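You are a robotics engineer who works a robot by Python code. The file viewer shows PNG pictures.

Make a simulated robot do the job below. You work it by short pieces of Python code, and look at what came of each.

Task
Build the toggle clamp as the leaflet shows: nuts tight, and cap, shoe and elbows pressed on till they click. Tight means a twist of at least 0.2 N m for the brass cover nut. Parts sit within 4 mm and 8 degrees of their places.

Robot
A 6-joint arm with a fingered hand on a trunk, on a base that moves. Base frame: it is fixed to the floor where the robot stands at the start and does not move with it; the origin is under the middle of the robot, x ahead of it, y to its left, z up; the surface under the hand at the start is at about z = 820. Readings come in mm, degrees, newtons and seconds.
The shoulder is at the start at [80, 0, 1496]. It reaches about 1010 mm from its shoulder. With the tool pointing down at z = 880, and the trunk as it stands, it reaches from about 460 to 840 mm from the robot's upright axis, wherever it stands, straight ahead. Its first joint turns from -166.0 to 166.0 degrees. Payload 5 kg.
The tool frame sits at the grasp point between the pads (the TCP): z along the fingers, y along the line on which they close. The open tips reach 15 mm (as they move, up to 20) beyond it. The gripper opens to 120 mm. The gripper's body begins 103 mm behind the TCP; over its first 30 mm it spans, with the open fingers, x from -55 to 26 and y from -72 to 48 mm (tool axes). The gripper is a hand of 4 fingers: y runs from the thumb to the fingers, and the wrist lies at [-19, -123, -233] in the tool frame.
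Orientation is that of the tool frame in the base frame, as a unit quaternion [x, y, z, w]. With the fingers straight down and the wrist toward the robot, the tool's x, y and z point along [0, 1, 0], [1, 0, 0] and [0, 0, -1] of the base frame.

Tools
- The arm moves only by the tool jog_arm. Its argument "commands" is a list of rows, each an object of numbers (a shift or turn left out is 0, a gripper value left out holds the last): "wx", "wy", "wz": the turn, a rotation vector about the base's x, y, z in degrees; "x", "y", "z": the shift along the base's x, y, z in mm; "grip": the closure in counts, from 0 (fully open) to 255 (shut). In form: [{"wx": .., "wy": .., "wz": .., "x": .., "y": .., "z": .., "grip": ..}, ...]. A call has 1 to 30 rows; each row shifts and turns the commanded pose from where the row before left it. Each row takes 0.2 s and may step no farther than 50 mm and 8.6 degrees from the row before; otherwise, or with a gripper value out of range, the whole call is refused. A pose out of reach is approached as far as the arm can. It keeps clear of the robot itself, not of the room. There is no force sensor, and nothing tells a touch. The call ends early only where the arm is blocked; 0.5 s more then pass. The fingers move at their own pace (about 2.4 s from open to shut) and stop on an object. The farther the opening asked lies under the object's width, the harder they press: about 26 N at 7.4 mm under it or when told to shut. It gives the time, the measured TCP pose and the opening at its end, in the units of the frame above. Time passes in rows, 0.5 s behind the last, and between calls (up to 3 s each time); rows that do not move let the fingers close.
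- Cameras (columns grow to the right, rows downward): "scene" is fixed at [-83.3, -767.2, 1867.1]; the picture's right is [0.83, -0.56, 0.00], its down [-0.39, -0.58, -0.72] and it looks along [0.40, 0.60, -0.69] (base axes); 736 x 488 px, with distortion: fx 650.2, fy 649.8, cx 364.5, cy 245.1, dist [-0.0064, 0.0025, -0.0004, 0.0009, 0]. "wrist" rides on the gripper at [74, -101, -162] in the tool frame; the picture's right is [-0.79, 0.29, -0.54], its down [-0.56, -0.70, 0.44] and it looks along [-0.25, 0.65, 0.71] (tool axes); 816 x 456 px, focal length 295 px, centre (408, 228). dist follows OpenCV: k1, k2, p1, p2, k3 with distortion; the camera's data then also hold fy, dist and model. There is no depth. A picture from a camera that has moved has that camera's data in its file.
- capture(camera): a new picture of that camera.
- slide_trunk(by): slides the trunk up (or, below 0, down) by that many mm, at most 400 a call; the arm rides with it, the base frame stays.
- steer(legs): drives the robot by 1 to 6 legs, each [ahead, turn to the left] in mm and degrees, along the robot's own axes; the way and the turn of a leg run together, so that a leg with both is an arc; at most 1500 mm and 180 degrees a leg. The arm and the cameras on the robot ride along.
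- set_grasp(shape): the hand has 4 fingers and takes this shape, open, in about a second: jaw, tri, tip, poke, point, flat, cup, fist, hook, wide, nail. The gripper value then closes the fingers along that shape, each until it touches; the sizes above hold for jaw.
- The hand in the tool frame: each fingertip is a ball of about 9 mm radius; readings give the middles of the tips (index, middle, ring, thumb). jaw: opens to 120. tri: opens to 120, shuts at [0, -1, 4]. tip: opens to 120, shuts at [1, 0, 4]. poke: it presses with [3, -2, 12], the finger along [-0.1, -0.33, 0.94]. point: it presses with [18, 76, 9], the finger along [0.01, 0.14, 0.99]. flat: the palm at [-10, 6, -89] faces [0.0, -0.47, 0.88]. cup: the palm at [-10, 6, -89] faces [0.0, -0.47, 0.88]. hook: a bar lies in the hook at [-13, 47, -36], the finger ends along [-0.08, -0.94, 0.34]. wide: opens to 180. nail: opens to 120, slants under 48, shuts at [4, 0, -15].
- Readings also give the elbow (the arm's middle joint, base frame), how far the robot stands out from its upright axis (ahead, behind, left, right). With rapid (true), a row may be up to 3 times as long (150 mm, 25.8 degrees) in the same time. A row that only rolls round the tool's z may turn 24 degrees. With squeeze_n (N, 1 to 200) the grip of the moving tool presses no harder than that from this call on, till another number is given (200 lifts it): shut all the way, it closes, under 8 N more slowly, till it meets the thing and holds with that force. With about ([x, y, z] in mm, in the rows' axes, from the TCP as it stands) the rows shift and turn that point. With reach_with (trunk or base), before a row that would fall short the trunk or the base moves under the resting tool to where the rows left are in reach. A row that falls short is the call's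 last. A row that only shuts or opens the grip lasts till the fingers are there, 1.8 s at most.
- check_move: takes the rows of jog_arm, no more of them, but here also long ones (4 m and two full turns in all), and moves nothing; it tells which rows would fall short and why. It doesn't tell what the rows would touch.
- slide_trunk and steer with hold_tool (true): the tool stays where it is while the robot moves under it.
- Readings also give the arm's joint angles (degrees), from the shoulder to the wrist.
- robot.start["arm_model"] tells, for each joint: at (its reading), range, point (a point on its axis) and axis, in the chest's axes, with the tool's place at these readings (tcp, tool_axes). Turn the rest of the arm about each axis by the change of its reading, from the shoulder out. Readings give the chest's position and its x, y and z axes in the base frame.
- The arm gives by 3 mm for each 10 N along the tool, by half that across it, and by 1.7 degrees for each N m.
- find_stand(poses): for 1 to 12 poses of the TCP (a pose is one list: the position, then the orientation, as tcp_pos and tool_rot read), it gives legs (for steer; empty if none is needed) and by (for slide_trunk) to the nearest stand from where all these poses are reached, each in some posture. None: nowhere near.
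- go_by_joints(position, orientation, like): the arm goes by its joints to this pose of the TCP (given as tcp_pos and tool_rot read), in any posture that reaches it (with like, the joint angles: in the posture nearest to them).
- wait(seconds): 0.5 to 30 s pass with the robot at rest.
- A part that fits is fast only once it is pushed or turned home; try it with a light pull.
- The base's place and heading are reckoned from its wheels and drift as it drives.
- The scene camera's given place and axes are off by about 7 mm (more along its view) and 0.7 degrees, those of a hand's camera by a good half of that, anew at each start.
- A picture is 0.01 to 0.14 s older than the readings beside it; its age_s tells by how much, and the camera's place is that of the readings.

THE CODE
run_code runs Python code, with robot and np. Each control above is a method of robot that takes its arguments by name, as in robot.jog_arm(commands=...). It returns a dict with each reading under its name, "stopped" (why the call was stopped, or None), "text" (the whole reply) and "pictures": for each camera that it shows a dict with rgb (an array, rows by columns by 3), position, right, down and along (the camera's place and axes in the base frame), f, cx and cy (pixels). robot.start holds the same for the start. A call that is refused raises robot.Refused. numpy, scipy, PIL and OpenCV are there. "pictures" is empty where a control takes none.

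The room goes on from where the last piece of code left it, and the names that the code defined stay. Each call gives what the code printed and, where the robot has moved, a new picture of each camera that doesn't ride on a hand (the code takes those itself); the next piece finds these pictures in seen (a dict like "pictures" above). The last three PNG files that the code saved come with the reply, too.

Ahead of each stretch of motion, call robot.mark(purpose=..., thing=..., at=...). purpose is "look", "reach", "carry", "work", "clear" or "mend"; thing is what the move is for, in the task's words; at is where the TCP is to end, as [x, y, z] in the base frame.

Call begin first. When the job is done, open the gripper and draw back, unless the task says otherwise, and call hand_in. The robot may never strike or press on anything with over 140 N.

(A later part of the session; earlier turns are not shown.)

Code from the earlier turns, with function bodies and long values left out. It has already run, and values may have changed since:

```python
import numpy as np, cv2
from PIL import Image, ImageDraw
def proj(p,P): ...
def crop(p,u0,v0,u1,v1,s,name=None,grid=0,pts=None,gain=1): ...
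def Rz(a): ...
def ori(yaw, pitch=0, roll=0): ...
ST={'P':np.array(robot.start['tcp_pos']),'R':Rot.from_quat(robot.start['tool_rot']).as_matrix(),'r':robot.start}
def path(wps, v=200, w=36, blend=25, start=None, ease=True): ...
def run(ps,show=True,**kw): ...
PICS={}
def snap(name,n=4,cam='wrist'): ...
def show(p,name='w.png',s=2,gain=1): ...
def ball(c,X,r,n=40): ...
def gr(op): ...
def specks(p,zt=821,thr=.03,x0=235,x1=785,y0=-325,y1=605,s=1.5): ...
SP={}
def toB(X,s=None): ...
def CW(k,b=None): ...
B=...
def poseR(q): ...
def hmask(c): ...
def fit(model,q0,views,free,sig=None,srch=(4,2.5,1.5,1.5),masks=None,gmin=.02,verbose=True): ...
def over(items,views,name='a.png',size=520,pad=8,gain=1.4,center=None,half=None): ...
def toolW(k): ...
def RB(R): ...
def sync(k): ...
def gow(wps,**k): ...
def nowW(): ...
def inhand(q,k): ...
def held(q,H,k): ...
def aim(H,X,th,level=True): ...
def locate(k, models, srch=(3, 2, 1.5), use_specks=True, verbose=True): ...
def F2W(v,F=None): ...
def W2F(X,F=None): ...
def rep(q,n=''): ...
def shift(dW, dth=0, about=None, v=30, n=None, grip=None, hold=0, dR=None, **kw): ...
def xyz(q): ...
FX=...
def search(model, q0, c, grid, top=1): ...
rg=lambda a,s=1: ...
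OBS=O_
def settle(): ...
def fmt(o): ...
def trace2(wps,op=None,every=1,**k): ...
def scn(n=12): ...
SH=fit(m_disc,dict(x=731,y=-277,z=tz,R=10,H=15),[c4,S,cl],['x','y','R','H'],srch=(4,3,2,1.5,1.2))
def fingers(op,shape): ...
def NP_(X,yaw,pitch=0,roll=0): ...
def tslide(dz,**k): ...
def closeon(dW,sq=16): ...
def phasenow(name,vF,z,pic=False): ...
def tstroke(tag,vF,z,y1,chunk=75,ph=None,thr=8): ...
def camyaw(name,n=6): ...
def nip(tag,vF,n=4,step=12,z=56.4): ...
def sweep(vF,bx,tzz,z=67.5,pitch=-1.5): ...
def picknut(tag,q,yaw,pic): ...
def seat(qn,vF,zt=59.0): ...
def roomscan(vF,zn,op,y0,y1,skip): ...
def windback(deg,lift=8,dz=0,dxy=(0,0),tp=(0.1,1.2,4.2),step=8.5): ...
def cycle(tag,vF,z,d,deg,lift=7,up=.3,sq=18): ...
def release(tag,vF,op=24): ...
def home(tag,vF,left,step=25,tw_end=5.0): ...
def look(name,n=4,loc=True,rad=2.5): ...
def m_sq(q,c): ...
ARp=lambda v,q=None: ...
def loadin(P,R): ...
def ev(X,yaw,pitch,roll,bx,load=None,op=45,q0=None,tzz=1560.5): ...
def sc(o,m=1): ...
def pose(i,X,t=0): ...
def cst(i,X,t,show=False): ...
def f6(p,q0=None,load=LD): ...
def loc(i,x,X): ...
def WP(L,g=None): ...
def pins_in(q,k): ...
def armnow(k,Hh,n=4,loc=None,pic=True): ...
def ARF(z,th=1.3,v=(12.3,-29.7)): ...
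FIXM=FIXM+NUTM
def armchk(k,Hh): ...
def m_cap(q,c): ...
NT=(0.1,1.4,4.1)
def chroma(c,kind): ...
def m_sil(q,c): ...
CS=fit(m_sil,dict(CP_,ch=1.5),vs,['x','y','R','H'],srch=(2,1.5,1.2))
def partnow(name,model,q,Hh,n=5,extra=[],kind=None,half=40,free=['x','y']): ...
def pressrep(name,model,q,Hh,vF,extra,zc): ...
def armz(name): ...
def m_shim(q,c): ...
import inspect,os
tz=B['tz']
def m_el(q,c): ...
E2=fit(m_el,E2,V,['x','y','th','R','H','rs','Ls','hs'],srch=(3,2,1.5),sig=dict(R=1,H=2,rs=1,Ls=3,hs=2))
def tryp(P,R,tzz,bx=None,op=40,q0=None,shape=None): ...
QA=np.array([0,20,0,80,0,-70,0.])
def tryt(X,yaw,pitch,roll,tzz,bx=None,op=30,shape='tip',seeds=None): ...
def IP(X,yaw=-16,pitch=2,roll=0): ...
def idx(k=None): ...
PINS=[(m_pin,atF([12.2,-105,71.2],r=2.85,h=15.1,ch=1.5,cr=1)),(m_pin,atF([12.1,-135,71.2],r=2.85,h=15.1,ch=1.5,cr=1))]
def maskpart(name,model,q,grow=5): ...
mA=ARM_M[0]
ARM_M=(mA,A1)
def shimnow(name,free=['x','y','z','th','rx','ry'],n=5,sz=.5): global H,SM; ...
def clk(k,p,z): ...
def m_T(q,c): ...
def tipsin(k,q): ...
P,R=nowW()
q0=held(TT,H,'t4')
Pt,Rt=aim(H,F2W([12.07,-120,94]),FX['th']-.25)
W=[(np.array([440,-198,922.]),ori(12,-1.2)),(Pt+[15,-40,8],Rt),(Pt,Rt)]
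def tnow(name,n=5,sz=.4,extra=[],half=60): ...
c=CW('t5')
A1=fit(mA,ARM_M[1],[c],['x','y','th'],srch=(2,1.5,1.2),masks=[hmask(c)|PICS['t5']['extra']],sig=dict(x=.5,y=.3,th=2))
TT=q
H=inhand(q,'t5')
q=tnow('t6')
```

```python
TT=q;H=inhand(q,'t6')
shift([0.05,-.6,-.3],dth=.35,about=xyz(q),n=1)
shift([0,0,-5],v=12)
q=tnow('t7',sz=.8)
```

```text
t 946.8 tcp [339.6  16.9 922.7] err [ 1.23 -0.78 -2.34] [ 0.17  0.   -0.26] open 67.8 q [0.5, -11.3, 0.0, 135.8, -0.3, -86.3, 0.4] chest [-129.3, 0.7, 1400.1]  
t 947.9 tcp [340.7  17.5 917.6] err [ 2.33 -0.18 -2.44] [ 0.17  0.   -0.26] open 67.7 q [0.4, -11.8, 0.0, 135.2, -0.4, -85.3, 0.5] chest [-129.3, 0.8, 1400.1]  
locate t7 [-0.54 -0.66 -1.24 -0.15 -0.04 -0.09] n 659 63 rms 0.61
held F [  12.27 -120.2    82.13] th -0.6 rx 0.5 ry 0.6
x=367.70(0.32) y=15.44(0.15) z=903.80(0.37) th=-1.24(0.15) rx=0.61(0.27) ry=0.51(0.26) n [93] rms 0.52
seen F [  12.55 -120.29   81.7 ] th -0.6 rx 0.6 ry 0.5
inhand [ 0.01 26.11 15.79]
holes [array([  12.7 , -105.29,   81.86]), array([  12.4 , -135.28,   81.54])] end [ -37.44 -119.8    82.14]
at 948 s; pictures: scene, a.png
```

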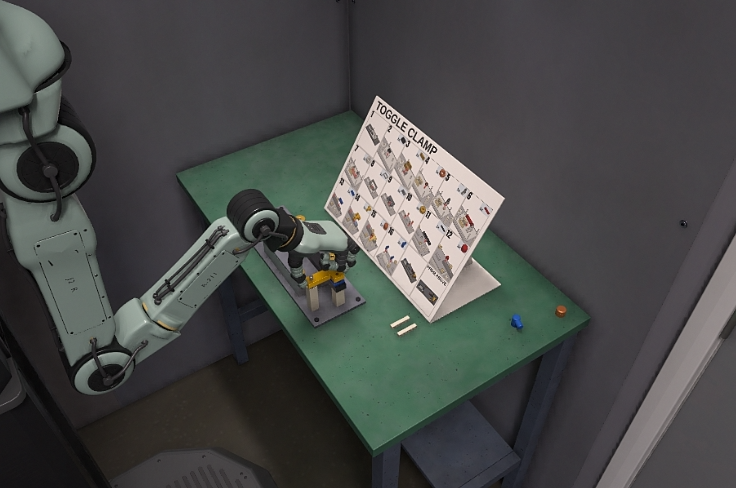

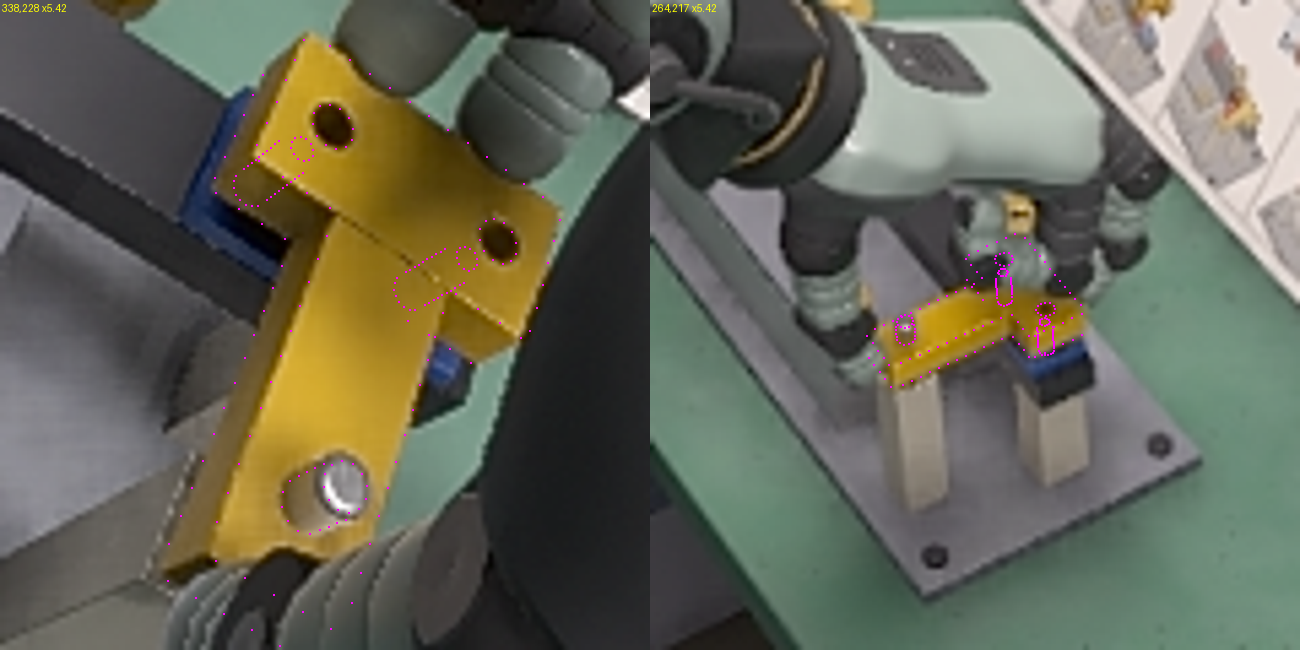

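```python
TT=q
shift([-.2,.15,-7.2],v=14,hold=1)
q=tnow('t8',sz=.6)
```

```text
t 948.7 tcp [339.5  17.6 912.7] err [ 1.33 -0.23 -0.14] [ 0.09 -0.08 -0.26] open 67.6 q [0.4, -12.2, 0.0, 134.5, -0.4, -84.0, 0.5] chest [-129.7, 0.8, 1400.2]  
locate t8 [ 0.71 -1.21  0.43 -0.08 -0.02 -0.06] n 658 59 rms 0.61
held F [  12.43 -119.99   76.3 ] th -0.5 rx 0.5 ry 0.5
x=367.69(0.30) y=15.70(0.15) z=898.26(0.34) th=-1.11(0.15) rx=0.19(0.28) ry=0.46(0.26) n [95] rms 0.65
seen F [  12.54 -120.03   76.16] th -0.4 rx 0.2 ry 0.5
inhand [ 0.05 25.94 15.5 ]
holes [array([  12.65, -105.03,   76.21]), array([  12.43, -135.03,   76.11])] end [ -37.46 -119.66   76.56]
at 949 s; pictures: scene, a.png
```

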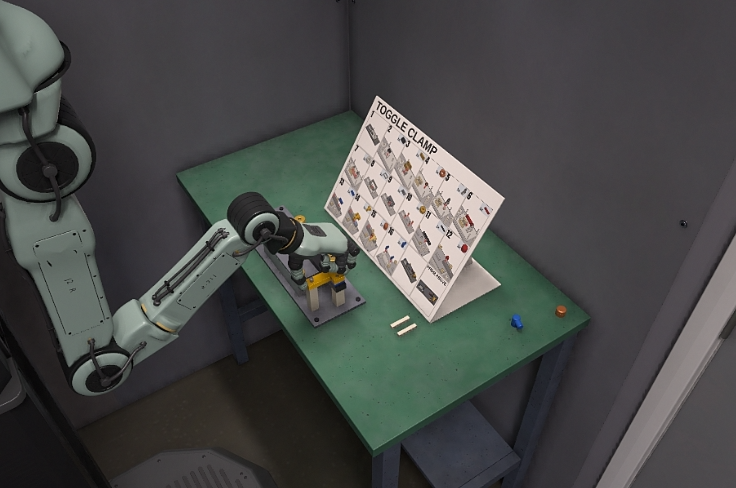

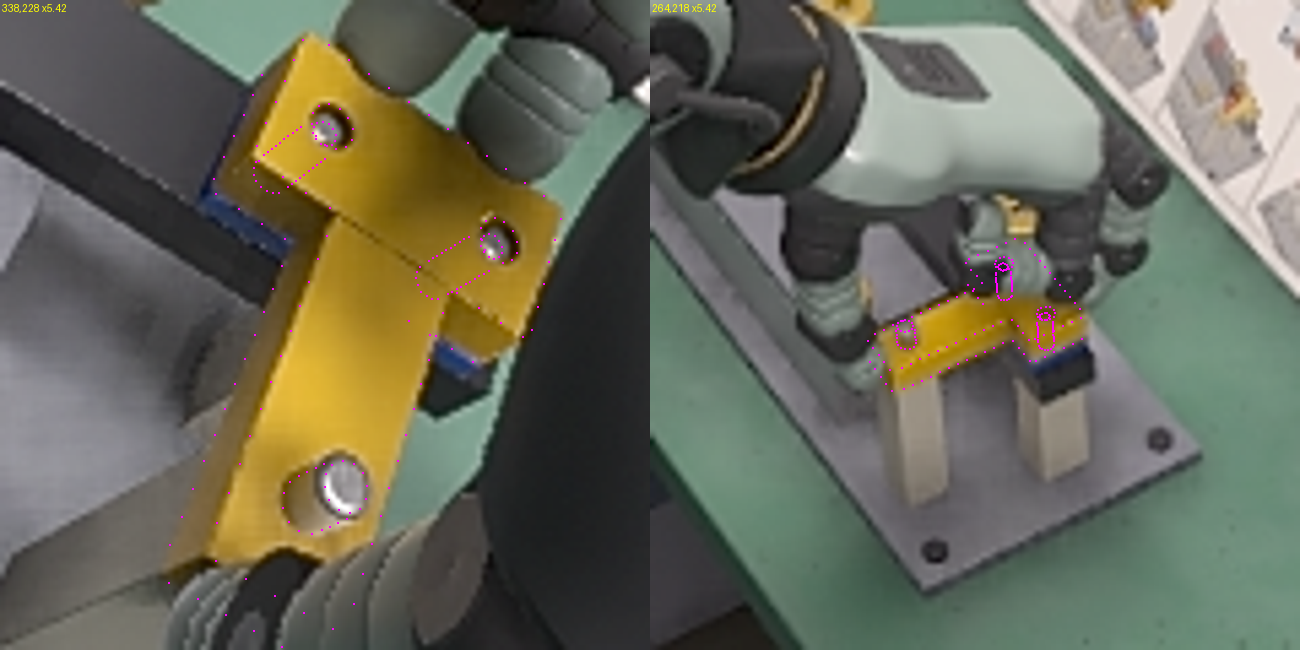

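```python
TT=q;H=inhand(q,'t8')
robot.mark(purpose='clear',thing='yellow T',at=list(map(float,ST['P']+[0,0,35])))
P,R=ST['P'],ST['R']
run([(P+[0,0,.4],R,gr(84)),(P+[0,0,.8],R,gr(84)),(P+[0,0,.8],R,gr(84))]);settle()
p=snap('t9',5);p['seg']=ST['seg'];SP['t9']=specks(CW('t9'),B['tz'],thr=.02);maskpart('t9',m_T,TT,7);c=locate('t9',FIXM+[ARM_M]);SP.pop('t9')
q=fit(m_T,TT,[c],['x','y','z','th','rx','ry'],srch=(2.5,1.5,1.2),sig=dict(x=.4,y=.4,z=1,th=2,rx=1,ry=1));rep(q);print('pin',W2F(xyz(q)+poseR(q)@[-q['p'],0,q['T']+q['ph']]))
over([(m_T,q)],[c],gain=1.3,size=600)
print(SH,CS)
L=[]
for k in PICS:
    if k not in B['d']:continue
    cc=CW(k);X=xyz(SH)+[0,0,8];u=proj(cc,X);dd_=np.linalg.norm(cc['position']-X)
    if (X-cc['position'])@cc['along']>0 and 15<u[0]<800 and 15<u[1]<440 and hmask(cc)[int(u[1]),int(u[0])]==0 and cc['position'][1]<-120:L.append((dd_,k))
L.sort();print(L[:12])
over([(m_sil,dict(SH,ch=1.5))],[CW(k) for _,k in L[:6]],'b.png',gain=1.3,size=400)
```

```text
t 950.3 tcp [339.5  17.6 912.3] err [ 1.33 -0.23 -1.34] [ 0.09 -0.08 -0.26] open 86.1 q [0.4, -12.2, 0.0, 134.5, -0.4, -84.0, 0.5] chest [-129.4, 0.7, 1400.1]  
t 950.8 tcp [339.6  17.6 912.3] err [ 1.43 -0.23 -1.34] [ 0.09 -0.08 -0.26] open 86.0 q [0.4, -12.2, 0.0, 134.5, -0.4, -84.0, 0.5] chest [-129.4, 0.7, 1400.1]  
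locate t9 [ 0.66 -1.15  0.41 -0.07 -0.01 -0.06] n 656 60 rms 0.62
x=367.81(0.23) y=15.67(0.12) z=898.27(0.27) th=-0.93(0.13) rx=0.09(0.25) ry=0.03(0.19) n [110] rms 0.59
 F [  12.66 -120.05   76.17] th -0.2 rx 0.1 ry 0.0
pin [ -37.53 -119.87   96.81]
{'th': 0, 'rx': 0, 'ry': 0, 'x': 730.763257521839, 'y': -276.76725852875626, 'z': np.float64(822.0358046808478), 'R': 9.40833496321853, 'H': 15.868547360786257} {'th': 0, 'rx': 0, 'ry': 0, 'x': 436.41444139708983, 'y': -191.3393310924447, 'z': np.float64(822.0358046808478), 'R': 10.822145956626368, 'H': 14.670992133817391, 'ch': 1.5}
[(np.float64(266.4411784733131), 'lk3'), (np.float64(266.571885085612), 'lk4'), (np.float64(274.69737482520475), 'r1a'), (np.float64(277.48396466960133), 'sl4'), (np.float64(285.24319156181275), 'lk2'), (np.float64(421.51053432940705), 'ck4'), (np.float64(422.84543118792993), 'ck0'), (np.float64(483.5333602847433), 'r2b'), (np.float64(495.0333101046254), 'r2a'), (np.float64(512.2596644669495), 'r2i'), (np.float64(512.310681548731), 'r2g'), (np.float64(512.4424388459021), 'r2h')]
at 951 s; pictures: scene, a.png, b.png
```

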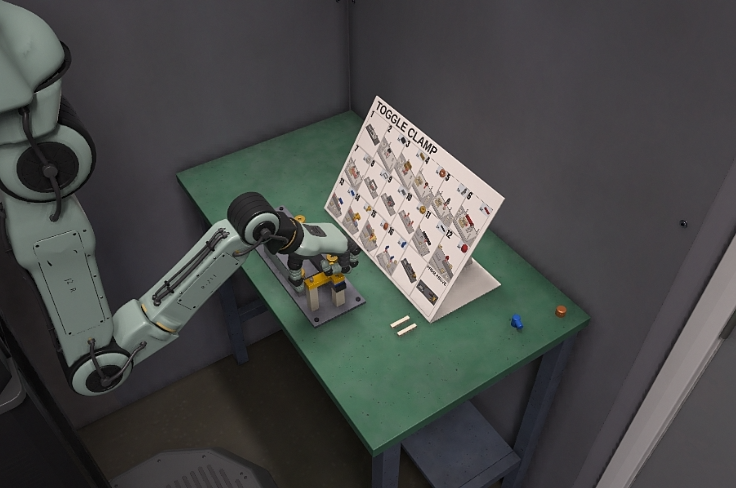

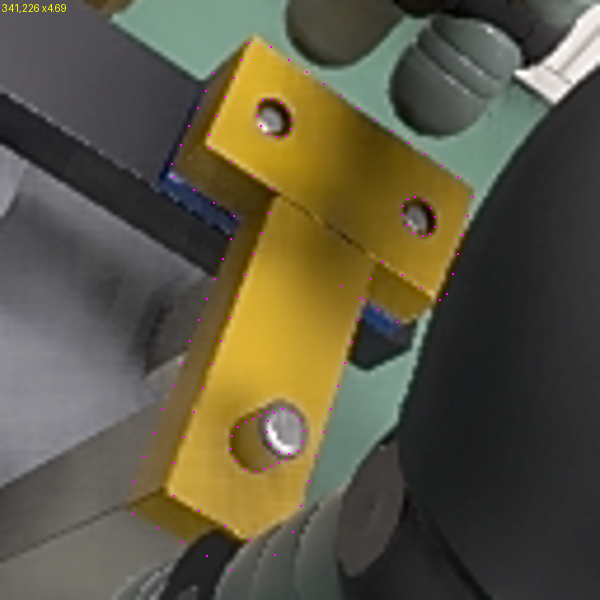

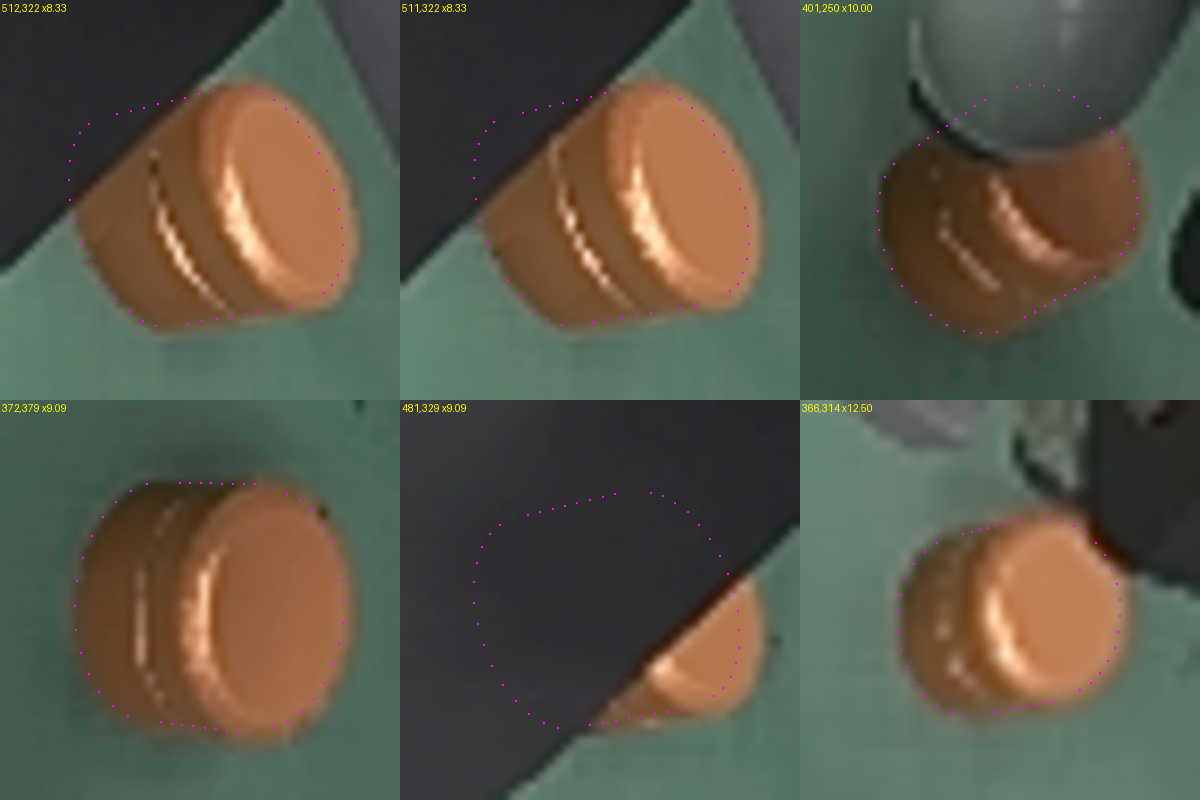

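```python
T_M=(m_T,dict(q,rx=0,ry=0));TPIN=xyz(q)+poseR(q)@[-q['p'],0,q['T']];print(W2F(TPIN))
OBS['Tbar']=('b',0.5,24.7,-144,-96,88);OBS['Tstem']=('b',-49.3,1,-130,-110,88)
SH=fit(m_sil,dict(SH,R=9.9,H=17,ch=1.6),[CW(k) for k in ('sl4','ck4','ck0','cp1')],['x','y','R','H'],srch=(2,1.5,1.2))
# wall position near the shoe
for k in ('sl4','lk3','r1a'):
    cc=CW(k);pts=proj(cc,np.array([[782+.012*y,y,tz] for y in np.arange(-320,-150,4.)]));u=proj(cc,[765,-270,tz])
    crop(cc,u[0]-70,u[1]-70,u[0]+70,u[1]+70,4,'%s.png'%k,pts=pts,gain=1.4)
M=Image.new('RGB',(560*3,560))
for i,k in enumerate(('sl4','lk3','r1a')):M.paste(Image.open(k+'.png'),(560*i,0));os.remove(k+'.png')
M.save('a.png')
def trit(X,yaw,pitch,roll,tzz,bx,op=27,shape='tri',q0=None):
    R=ori(yaw,pitch,roll);P=np.array(X,float)-R@np.array(NT)
    return tryp(P,R,tzz,bx,op,q0=QA+[0,0,0,0,np.sign(yaw)*30,0,-yaw] if q0 is None else q0,shape=shape)
X=xyz(SH)+[0,0,11.5]
for yaw in (-70,-60,-50,-40,0,30,45,60,75,90,105):
    for pt,ro in ((-1.5,0),(-8,0),(-1.5,-7),(-8,-7),(-8,7)):
        q_,e,o=trit(X,yaw,pt,ro,1400,40)
        if o['wall'][0]>-2:print(yaw,pt,ro,q_.round(0),'e%.0f'%e,fmt(o))
```

```text
[ -37.54 -119.85   87.94]
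x=730.88(0.09) y=-276.86(0.05) R=9.63(0.05) H=16.43(0.16) n [45, 30, 42, 42] rms 0.69
-70 -1.5 0 [ 16.  28.   0.  70. -31. -75.  56.] e0 leaf -29(fore) wall 2(cam)
-70 -8 0 [ 14.  26.   0.  71. -38. -72.  60.] e0 leaf -28(fore) wall 9(cam)
-70 -8 7 [ 16.  22.   0.  76. -34. -67.  61.] e0 leaf -31(hand) wall 19(fing)
-60 -1.5 0 [ 18.  26.   0.  74. -26. -71.  44.] e0 leaf -12(hand) wall 5(fing)
-60 -8 0 [ 16.  23.   0.  76. -32. -66.  48.] e0 leaf -30(hand) wall 8(fing)
-60 -1.5 -7 [ 16.  29.   0.  68. -32. -74.  44.] e0 leaf -26(fore) wall 1(fing)
-60 -8 -7 [ 14.  26.   0.  71. -38. -70.  49.] e0 leaf -30(fore) wall 3(fing)
-60 -8 7 [ 19.  20.   0.  80. -27. -62.  48.] e0 leaf -20(hand) wall 13(fing)
-50 -1.5 0 [ 20.  24.   0.  76. -20. -67.  32.] e0 leaf -3(wrist) wall -0(fing)
-50 -8 0 [ 19.  21.   0.  79. -25. -61.  35.] e0 leaf -18(hand) wall 3(fing)
-50 -8 -7 [ 16.  23.   0.  75. -32. -65.  37.] e0 leaf -28(hand) wall -1(fing)
-50 -8 7 [ 22.  18.   0.  82. -17. -58.  34.] e0 leaf -1(wrist) wall 7(fing)
-40 -8 0 [ 22.  19.   0.  81. -15. -58.  21.] e0 leaf 0(wrist) wall -1(fing)
-40 -8 7 [ 25.  18.   0.  82.  -6. -55.  18.] e0 leaf 27(wrist) wall 3(fing)
45 -8 -7 [ 38.  38.   0.  49.  45. -78. -91.] e0 leaf 105(fing) wall 0(fing)
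60 -8 -7 [  38.   52.    0.   23.   46.  -80. -111.] e0 leaf 99(fing) wall -0(fing)
75 -1.5 -7 [  35.   54.    0.   22.   37.  -86. -118.] e18 leaf 92(fing) wall -0(hand)
75 -8 -7 [  37.   54.    0.   22.   42.  -89. -120.] e33 leaf 96(fing) wall 2(fing)
90 -1.5 -7 [  34.   55.    0.   22.   33.  -95. -129.] e46 leaf 89(fing) wall 5(hand)
90 -8 -7 [  36.   55.    0.   22.   37.  -99. -130.] e66 leaf 94(fing) wall 5(hand)
at 951 s; pictures: a.png
```

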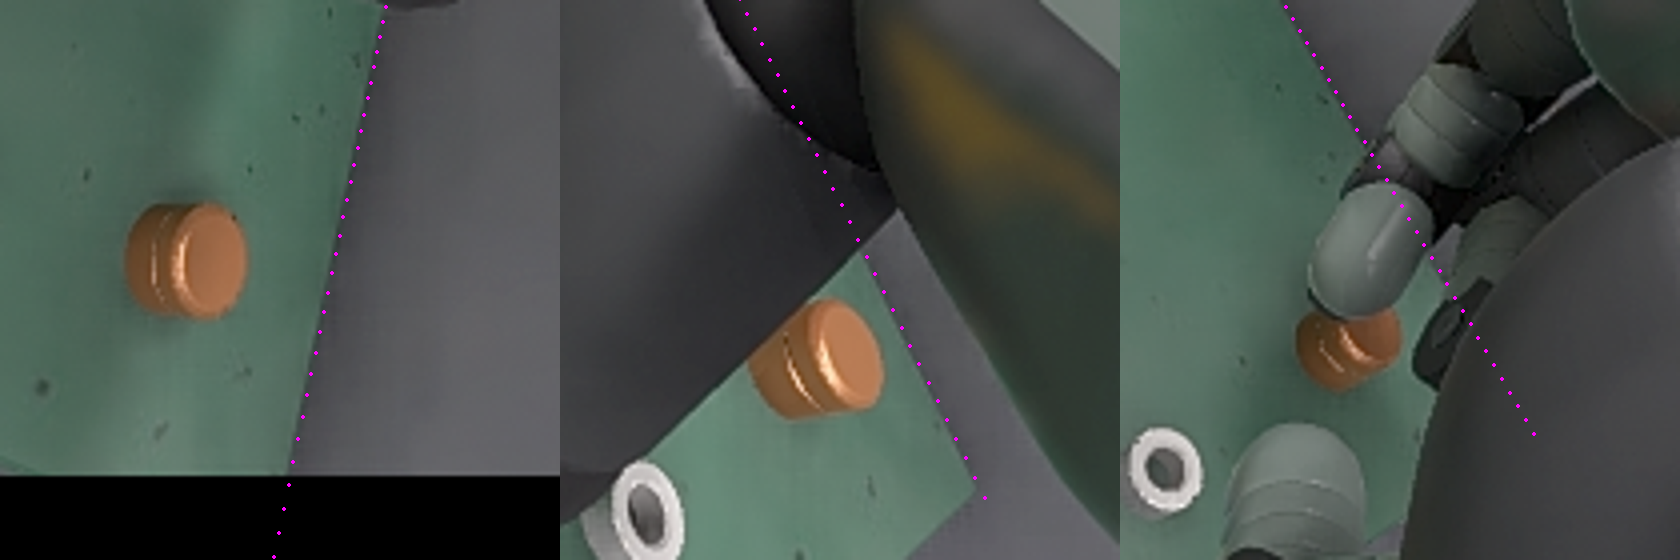

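```python
S=scn(14);P,R=toolW('t9');F=fingers(86,'tri');u=proj(S,P+R@[0,50,-25])
pts=np.concatenate([proj(S,ball(S,P+R@X,r,24)) if ball(S,P+R@X,r,24).shape[-1]==3 else ball(S,P+R@X,r,24) for X,r in [F[i] for i in (4,9,14,34,39,44)]])
crop(S,u[0]-30,u[1]-30,u[0]+30,u[1]+30,14,'a.png',pts=pts,gain=1.5)
YS=10;uS=Rz(YS)@[1,0,0.]
for op in (86,100,110):
    h=op/2+9.5;X=xyz(SH)+[0,0,10.6]+uS*(17.2-h+1.4)
    for tzz in (1400,1340,1290):
        q_,e,o=trit(X,YS,-1.2,0,tzz,None,op=op);print(op,tzz,X.round(0),q_.round(0),'e%.0f'%e,fmt(o))
for yaw in (0,10,25,40):
    q_,e,o=trit(TPIN+[0,0,5],yaw,-1.5,0,1400,None);print(yaw,q_.round(0),'e%.0f'%e,fmt(o))
```

```text
86 1400 [ 697. -283.  833.] [ 28.  60.   0.  11.  31. -42. -55.] e30 leaf 66(cam) wall 6(fing)
86 1340 [ 697. -283.  833.] [ 28.  62.   0.  14.  30. -49. -52.] e0 leaf 66(cam) wall 6(fing)
86 1290 [ 697. -283.  833.] [ 28.  56.   0.  36.  25. -63. -43.] e0 leaf 66(cam) wall 6(fing)
100 1400 [ 691. -284.  833.] [ 28.  62.   0.   6.  33. -41. -57.] e24 leaf 69(cam) wall 9(fing)
100 1340 [ 691. -284.  833.] [ 28.  57.   0.  26.  28. -54. -49.] e0 leaf 69(cam) wall 9(fing)
100 1290 [ 691. -284.  833.] [ 28.  54.   0.  40.  25. -64. -43.] e0 leaf 69(cam) wall 9(fing)
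110 1400 [ 686. -285.  833.] [ 28.  54.   0.  22.  28. -48. -51.] e18 leaf 72(cam) wall 11(fing)
110 1340 [ 686. -285.  833.] [ 28.  55.   0.  30.  27. -56. -48.] e0 leaf 72(cam) wall 11(fing)
110 1290 [ 686. -285.  833.] [ 28.  53.   0.  42.  25. -66. -43.] e0 leaf 72(cam) wall 11(fing)
0 [  1. -16.   0. 138.   0. -84.  -0.] e0 leaf 167(fing) wall 407(fing)
10 [  6. -15.   0. 138.  10. -86. -13.] e0 leaf 165(fing) wall 405(fing)
25 [ 12. -12.   0. 135.  22. -91. -30.] e0 leaf 165(fing) wall 406(fing)
40 [ 16.  -8.   0. 131.  32. -99. -44.] e0 leaf 167(fing) wall 404(hand)
at 951 s; pictures: a.png
```

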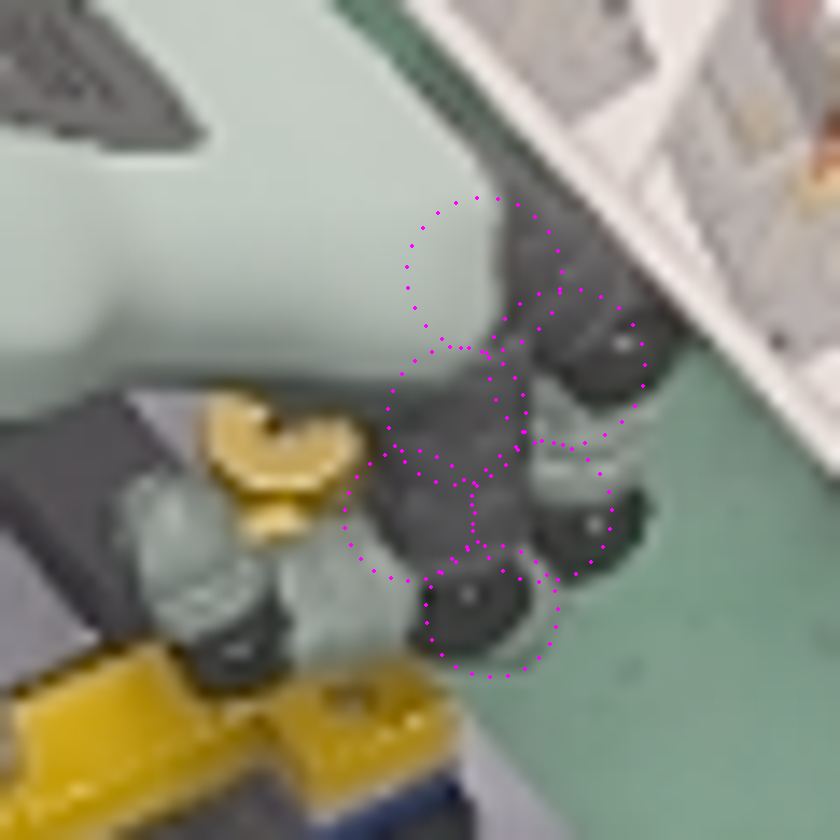

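```python
sync('t9');P,R=nowW()
GS=xyz(SH)+[0,0,10.8]+uS*(17.5-68.5+1.4);print(GS)
W=[(P+[0,0,34],R,gr(86)),(np.array([455,-215,955.]),ori(6,-1.2),gr(100)),(np.array([630,-288,962.]),ori(YS,-1.2),gr(120))]
ps=trace2(W,op=110,v=[70,230,200],every=2)
robot.mark(purpose='reach',thing='orange shoe',at=list(map(float,toB(NP_(GS,YS,-1.2)[0]))))
gow(W,op=110,v=[70,230,200])
tslide(-80)
c=look('sh0',rad=4);sync('sh0');show(c,'w.png',2,gain=1.1);print(ST['r']['fingertips'],nowW()[0])
```

```text
sync [ 0.52  0.43 -0.61] [ 0.07 -0.03 -0.31]
[ 682.03 -285.47  832.84]
0 [341.  16. 917.] [  0. -12.   0. 135.  -1. -85.   1.] e0 leaf 110(fing) wall 358(fing) 
2 [343.  13. 941.] [  1. -10.   0. 138.  -0. -90.   0.] e0 leaf 121(fing) wall 357(fing) 
4 [373. -49. 949.] [ 13.  -3.   0. 133.   9. -93. -11.] e0 leaf 98(fing) wall 325(fing) 
6 [ 412. -127.  952.] [ 25.   5.   0. 124.  17. -94. -22.] e0 leaf 65(fing) wall 285(fing) 
8 [ 452. -202.  955.] [ 32.  15.   0. 111.  22. -94. -30.] e0 leaf 46(fing) wall 244(fing) 
10 [ 517. -241.  957.] [ 32.  25.   0.  96.  23. -90. -33.] e0 leaf 61(fing) wall 179(fing) 
12 [ 589. -271.  960.] [ 31.  36.   0.  77.  24. -83. -37.] e0 leaf 92(hand) wall 107(fing) 
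14 [ 630. -288.  962.] [ 31.  43.   0.  63.  24. -77. -40.] e0 leaf 110(hand) wall 65(fing) 
sim rows 15 ikerr 0.0 {'leaf': (46, 'fing', 8), 'wall': (65, 'fing', 14), 'table': (169, 'hand', 0), 'q2': (13, 'col', 0)} q [ 30.72  43.38   0.    63.49  24.39 -77.25 -39.74]
t 954.3 tcp [ 628.7 -287.3  962.7] err [ 1.04 -1.99  0.48] [ 0.22 -0.08  0.21] open 113.8 q [30.9, 43.7, 0.0, 63.0, 24.7, -77.2, -40.2] chest [-129.4, 0.7, 1400.1]  
t 955.8 tcp [ 627.6 -287.2  883.1] err [-0.06 -1.89  2.88] [ 0.15 -0.17  0.21] open 113.8 q [30.9, 43.5, 0.0, 63.4, 24.7, -77.3, -40.1] chest [-129.9, 0.1, 1318.1]  
obs {'sh0': 55} rms 0.61
  sh0 [-0.39 -0.59  0.72 -0.08  0.03 -0.12]
 seg 11 [ 2.94 -2.33 -0.22 -0.09]
sync [-0.37 -1.05  3.13] [-0.02 -0.11  0.23]
[[11.2, 68.9, 4.0], [-11.0, 69.4, 5.1], [-32.7, -8.9, -66.9], [1.0, -69.5, 2.2]] [ 629.63 -289.05  883.13]
at 956 s; pictures: scene, w.png
```

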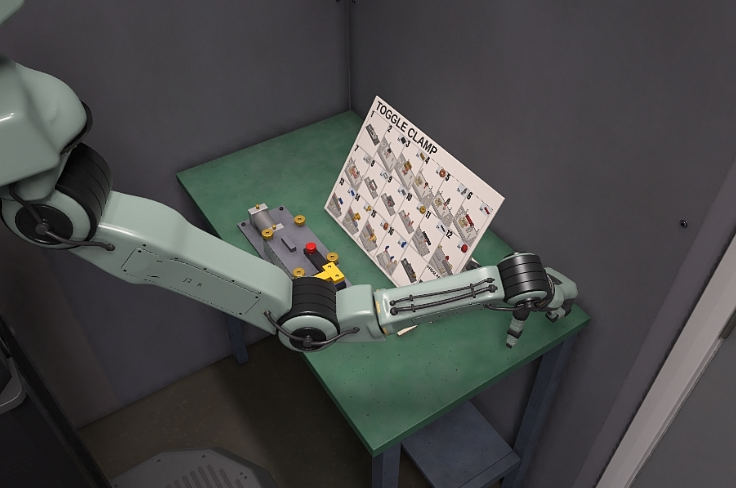

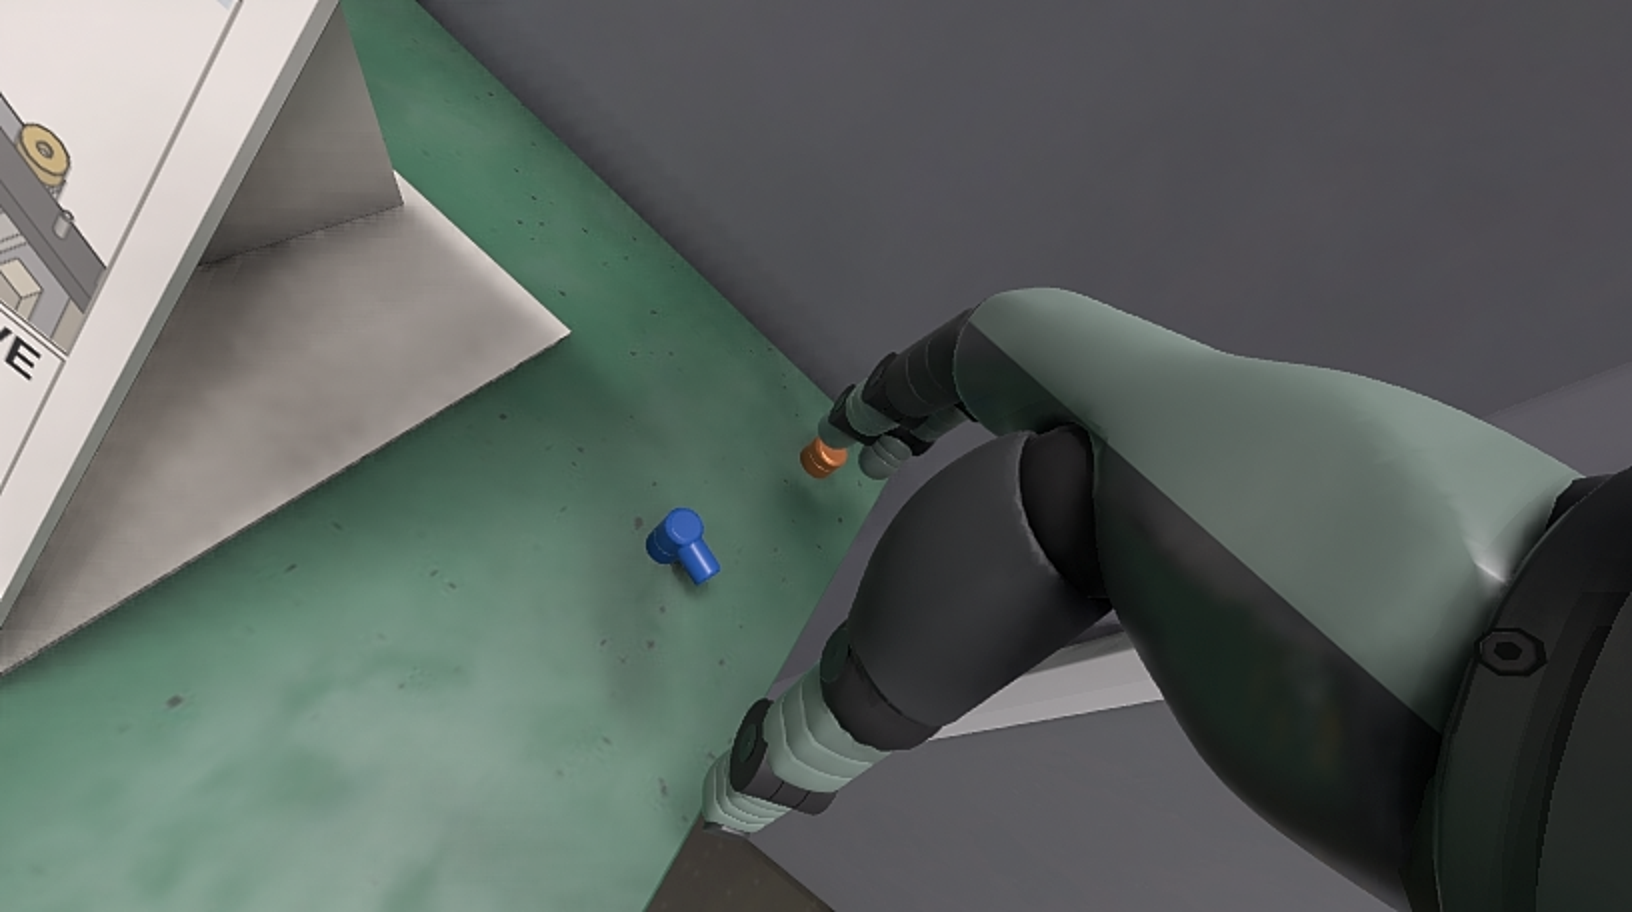

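```python
c=CW('sh0')
E1=fit(m_el,dict(E2,x=634.3,y=-244.4,th=-102),[c,CW('cp1'),CW('ar0')],['x','y','th','R','H','rs','Ls','hs'],srch=(3,2,1.5),sig=dict(R=1,H=2,rs=1,Ls=3,hs=2))
over([(m_el,E1)],[c,CW('cp1'),CW('ar0')],'b.png',gain=1.4,size=400)
FM=np.array([.1,69.15,4.55])
def FP2(X,yaw=YS,pitch=-1.2): R=ori(yaw,pitch);return (np.array(X,float)-R@FM,R)
XF=xyz(SH)+uS*17.6+[0,0,10.8]
W=[FP2(XF-uS*14+[0,0,33]),FP2(XF-uS*1.5+[0,0,17])]
gow(W,op=120,v=[90,45],minc=4,hold=1)
c=look('sh1',rad=2.5);sync('sh1')
q=fit(m_sil,SH,[c],['x','y'],srch=(2,1.5,1.2));q['th']=YS;print(tipsin('sh1',q))
over([(m_sil,q)],[c],gain=1.4,size=700,pad=35)
```

```text
x=635.00(0.07) y=-244.82(0.05) th=-106.73(0.46) R=7.75(0.04) H=23.68(0.17) rs=5.34(0.06) Ls=21.22(0.10) hs=17.68(0.19) n [64, 67, 71] rms 0.83
sim rows 8 ikerr 0.0 {'leaf': (78, 'cam', 6), 'wall': (13, 'fing', 6), 'table': (105, 'hand', 7), 'q2': (69, 'col', 0)} q [ 28.45  51.82   0.    42.42  25.09 -64.83 -43.18]
t 957.5 tcp [ 677.6 -282.7  852.4] err [ 1.38  0.72 -0.76] [ 0.06 -0.1   0.21] open 113.8 q [28.6, 52.0, 0.0, 41.8, 25.5, -64.5, -43.8] chest [-129.4, -0.1, 1318.1]  
obs {'sh1': 50} rms 0.61
  sh1 [ 0.15 -0.33 -1.15  0.   -0.03 -0.04]
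 seg 11 [ 2.94 -2.33 -0.22 -0.09]
sync [ 0.07  0.28 -0.58] [ 0.03 -0.11  0.29]
x=731.00(0.10) y=-276.58(0.07) n [46] rms 0.69
[[  15.73   11.45   27.9 ]
 [  16.37  -10.75   26.81]
 [-122.62    0.56   26.53]]
at 958 s; pictures: scene, b.png, a.png
```

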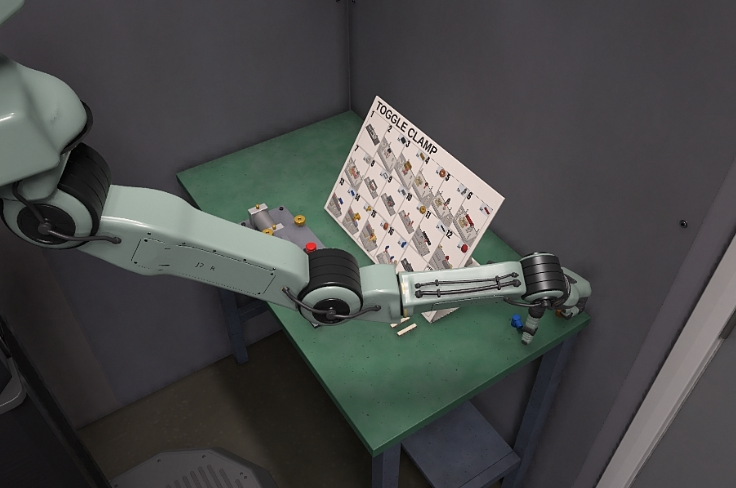

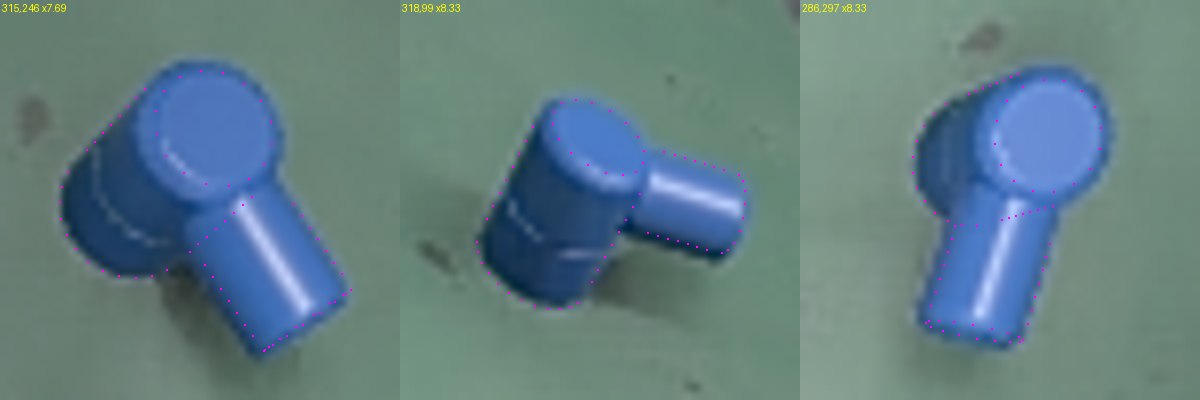

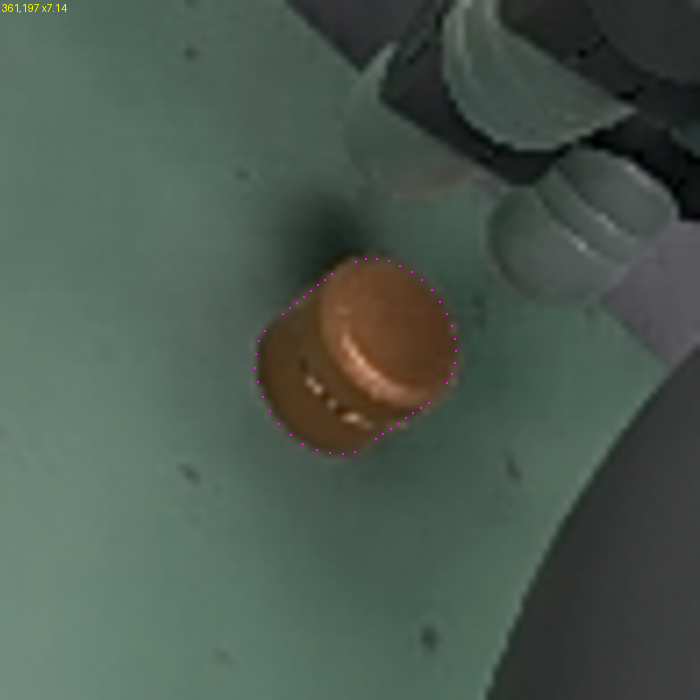

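```python
SH=dict(q,th=0);P,R=nowW();dW=Rz(YS)@[2.3,-.35,0]
run(path([(toB(P+dW+[0,0,-4]),RB(R)),(toB(P+dW+[0,0,-15.8]),RB(R))],v=[25,30]))
c=look('sh2',rad=2);q=fit(m_sil,SH,[c],['x','y'],srch=(2,1.5,1.2));q['th']=YS;print(tipsin('sh2',q))
over([(m_sil,q)],[c],gain=1.4,size=600,pad=25)
```

```text
t 959.0 tcp [ 679.3 -283.2  835.8] err [ 0.68 -0.12 -0.98] [ 0.12 -0.06 -0.07] open 113.8 q [28.5, 52.8, 0.0, 37.5, 26.3, -61.2, -45.5] chest [-129.5, -0.1, 1318.1]  
obs {'sh2': 49} rms 0.61
  sh2 [-0.38 -0.33 -0.72 -0.03  0.   -0.01]
 seg 11 [ 2.94 -2.33 -0.22 -0.09]
x=730.84(0.10) y=-277.01(0.07) n [46] rms 0.81
[[  18.06   11.84   11.93]
 [  18.69  -10.36   10.85]
 [-120.29    1.     10.4 ]]
at 959 s; pictures: scene, a.png
```

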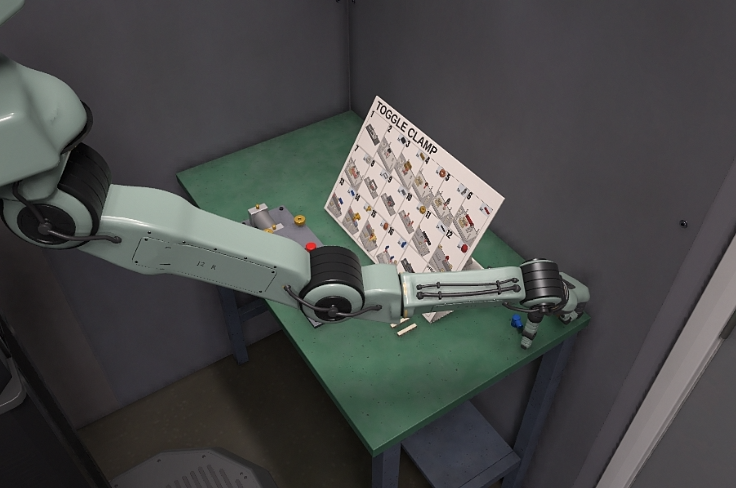

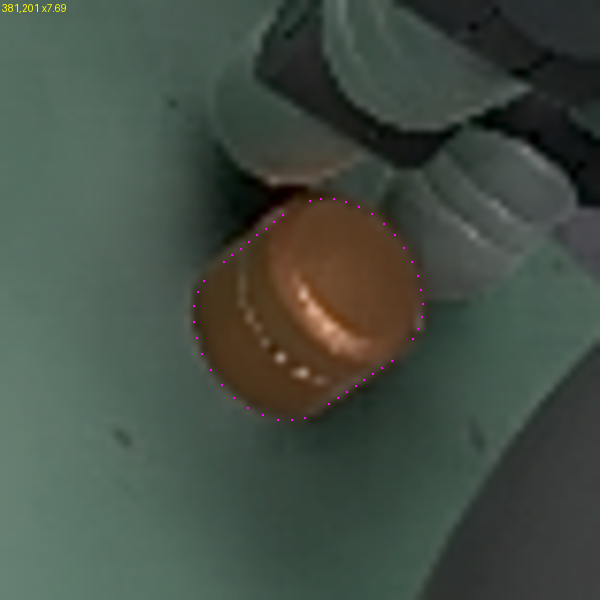

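```python
P,R=ST['P'],ST['R']
run([(P+[0,-.6*min(1,(i+1)/2),0],R,gr(o)) for i,o in enumerate((112,104,96,88,80,72))])
c=look('sh3',rad=2);P_,R_=toolW('sh3');t=np.array(ST['r']['fingertips']);print(t)
X=P_+R_@((t[0]+t[1])/2+[0,-13.7,0]);q=search(m_sil,dict(SH,x=X[0],y=X[1]),c,dict(x=rg(4,1),y=rg(4,1)))
q=fit(m_sil,q,[c],['x','y'],srch=(2,1.5,1.2));q['th']=YS;print(tipsin('sh3',q))
over([(m_sil,q)],[c],gain=1.4,size=600,pad=25)
```

```text
t 962.4 tcp [ 679.3 -283.4  835.5] err [ 0.68  0.28 -1.28] [ 0.12 -0.06 -0.07] open 71.7 q [28.5, 52.8, 0.0, 37.3, 26.3, -61.1, -45.5] chest [-129.6, -0.0, 1318.1]  
obs {'sh3': 49} rms 0.60
  sh3 [-0.32 -0.3  -0.71 -0.04 -0.   -0.02]
 seg 11 [ 2.94 -2.33 -0.22 -0.09]
[[ 12.1  45.7   4.7]
 [-10.7  45.1   4.6]
 [-33.1  -9.  -64.5]
 [ -0.4 -47.    3.1]]
x=706.09(0.14) y=-282.58(0.09) n [37] rms 1.04
[[ 20.11  13.53  10.32]
 [ 19.61  -9.28  10.41]
 [-72.55   0.61   9.73]]
at 962 s; pictures: scene, a.png
```

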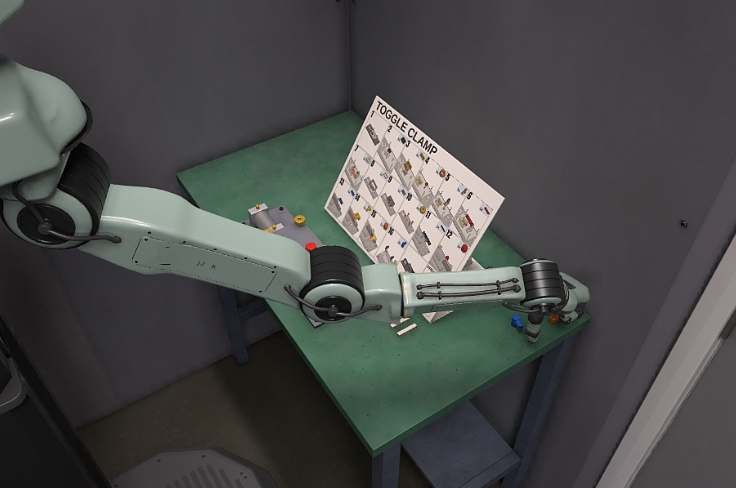

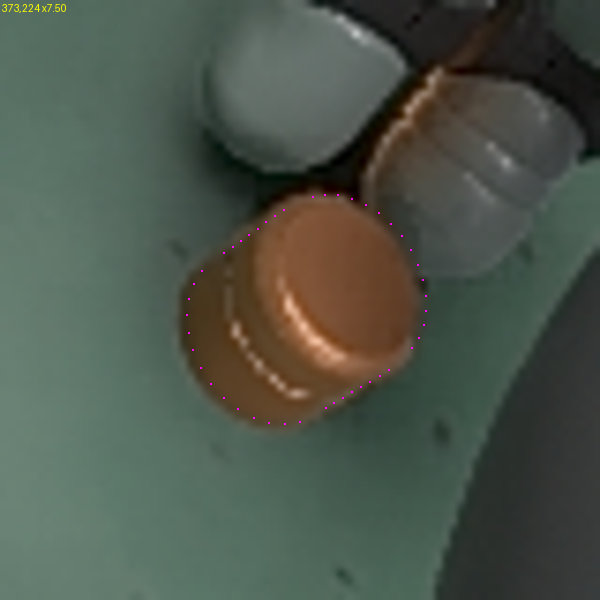

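```python
P,R=ST['P'],ST['R']
run([(P+[0,-.8,.3],R,gr(32)),(P+[0,-.8,.3],R,gr(32)),(P+[0,-.8,.3],R,gr(32))]);settle()
c=look('sh4',rad=2);P_,R_=toolW('sh4');t=np.array(ST['r']['fingertips']);print(t)
X=P_+R_@((t[0]+t[1])/2+[0,-15,0]);q=search(m_sil,dict(SH,x=X[0],y=X[1]),c,dict(x=rg(8,1),y=rg(5,1)))
q=fit(m_sil,q,[c],['x','y'],srch=(2,1.5,1.2));q['th']=YS;print(tipsin('sh4',q))
over([(m_sil,q)],[c],gain=1.4,size=600,pad=30)
```

```text
t 964.6 tcp [ 679.9 -286.   836.8] err [ 1.28 -1.52 -0.28] [ 0.12 -0.06 -0.07] open 33.2 q [28.6, 53.1, 0.0, 36.8, 26.4, -60.9, -45.7] chest [-129.5, -0.1, 1318.1]  
t 965.1 tcp [ 679.9 -286.   836.8] err [ 1.28 -1.52 -0.28] [ 0.12 -0.06 -0.07] open 32.2 q [28.6, 53.1, 0.0, 36.8, 26.4, -60.9, -45.7] chest [-129.5, -0.0, 1318.1]  
obs {'sh4': 43} rms 0.60
  sh4 [-0.57  0.69 -1.43 -0.11 -0.06 -0.07]
 seg 11 [ 2.94 -2.33 -0.22 -0.09]
[[ 11.5  24.9   4.5]
 [-11.1  25.1   4.8]
 [-32.4  -8.6 -66.4]
 [ -0.3 -26.6   2.9]]
x=686.03(0.08) y=-287.85(0.08) n [34] rms 0.70
[[ 20.11  13.01  10.29]
 [ 20.43  -9.59   9.97]
 [-31.35   0.97  10.69]]
at 965 s; pictures: scene, a.png
```

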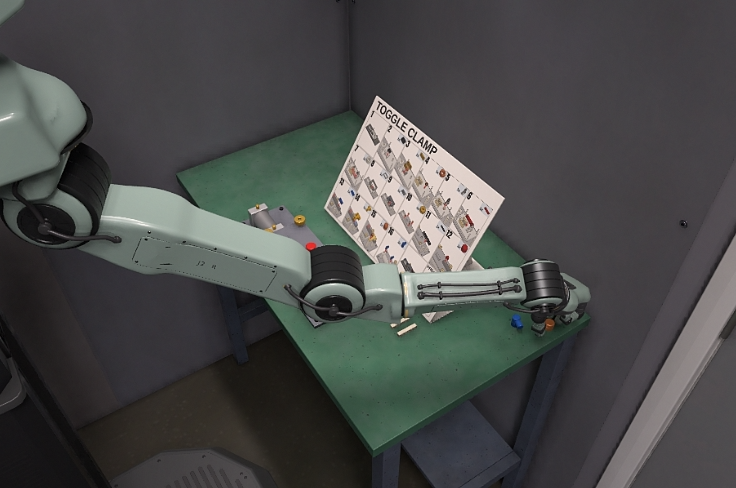

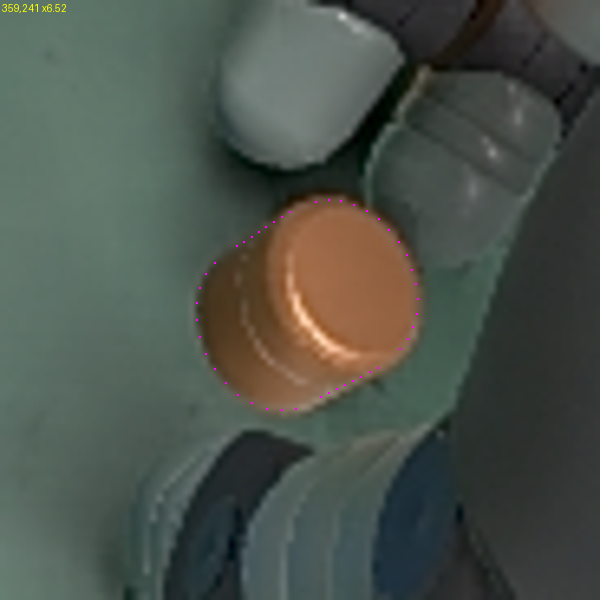

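```python
SH=dict(q,th=0)
shift(Rz(YS)@[3.6,-1.4,.5],v=20)
closeon([0,0,0],sq=15);settle()
c=look('sh5',rad=2);q=fit(m_sil,SH,[c],['x','y'],srch=(2.5,1.5,1.2));print(ST['r']['fingertips']);print(tipsin('sh5',dict(q,th=YS)));H=inhand(q,'sh5');print(H[0])
over([(m_sil,q)],[c],gain=1.4,size=600,pad=30)
```

```text
t 965.7 tcp [ 682.9 -284.6  836.6] err [ 0.49  0.63 -0.98] [ 0.03  0.01 -0.07] open 32.2 q [28.5, 54.3, 0.0, 34.6, 26.6, -60.0, -46.1] chest [-128.2, 0.6, 1318.4]  
closed op 10.8 [[12.8, 10.8, 4.4], [-12.4, 13.7, 3.9], [-32.7, -7.3, -76.7], [0.6, -15.5, 3.2]] err [ 0.3  0.4 -0.9] lag [ 0.12 -0.06 -0.07]
t 968.4 tcp [ 682.8 -284.8  836.7] err [ 0.39  0.43 -0.88] [ 0.12 -0.06 -0.07] open 10.9 q [28.5, 54.2, 0.0, 34.7, 26.6, -60.0, -46.1] chest [-128.4, 0.7, 1318.5]  
obs {'sh5': 42} rms 0.60
  sh5 [-0.15 -0.24 -0.52  0.05 -0.01 -0.03]
 seg 11 [ 2.94 -2.33 -0.22 -0.09]
x=687.08(0.13) y=-288.25(0.13) n [15] rms 0.60
[[12.8, 10.8, 4.4], [-12.4, 13.7, 3.9], [-33.7, -6.0, -78.1], [0.6, -15.5, 3.2]]
[[  8.56  14.08  10.92]
 [ 11.57 -11.11  11.49]
 [-17.7    1.76  11.5 ]]
[-1.24  1.91 15.11]
at 968 s; pictures: scene, a.png
```

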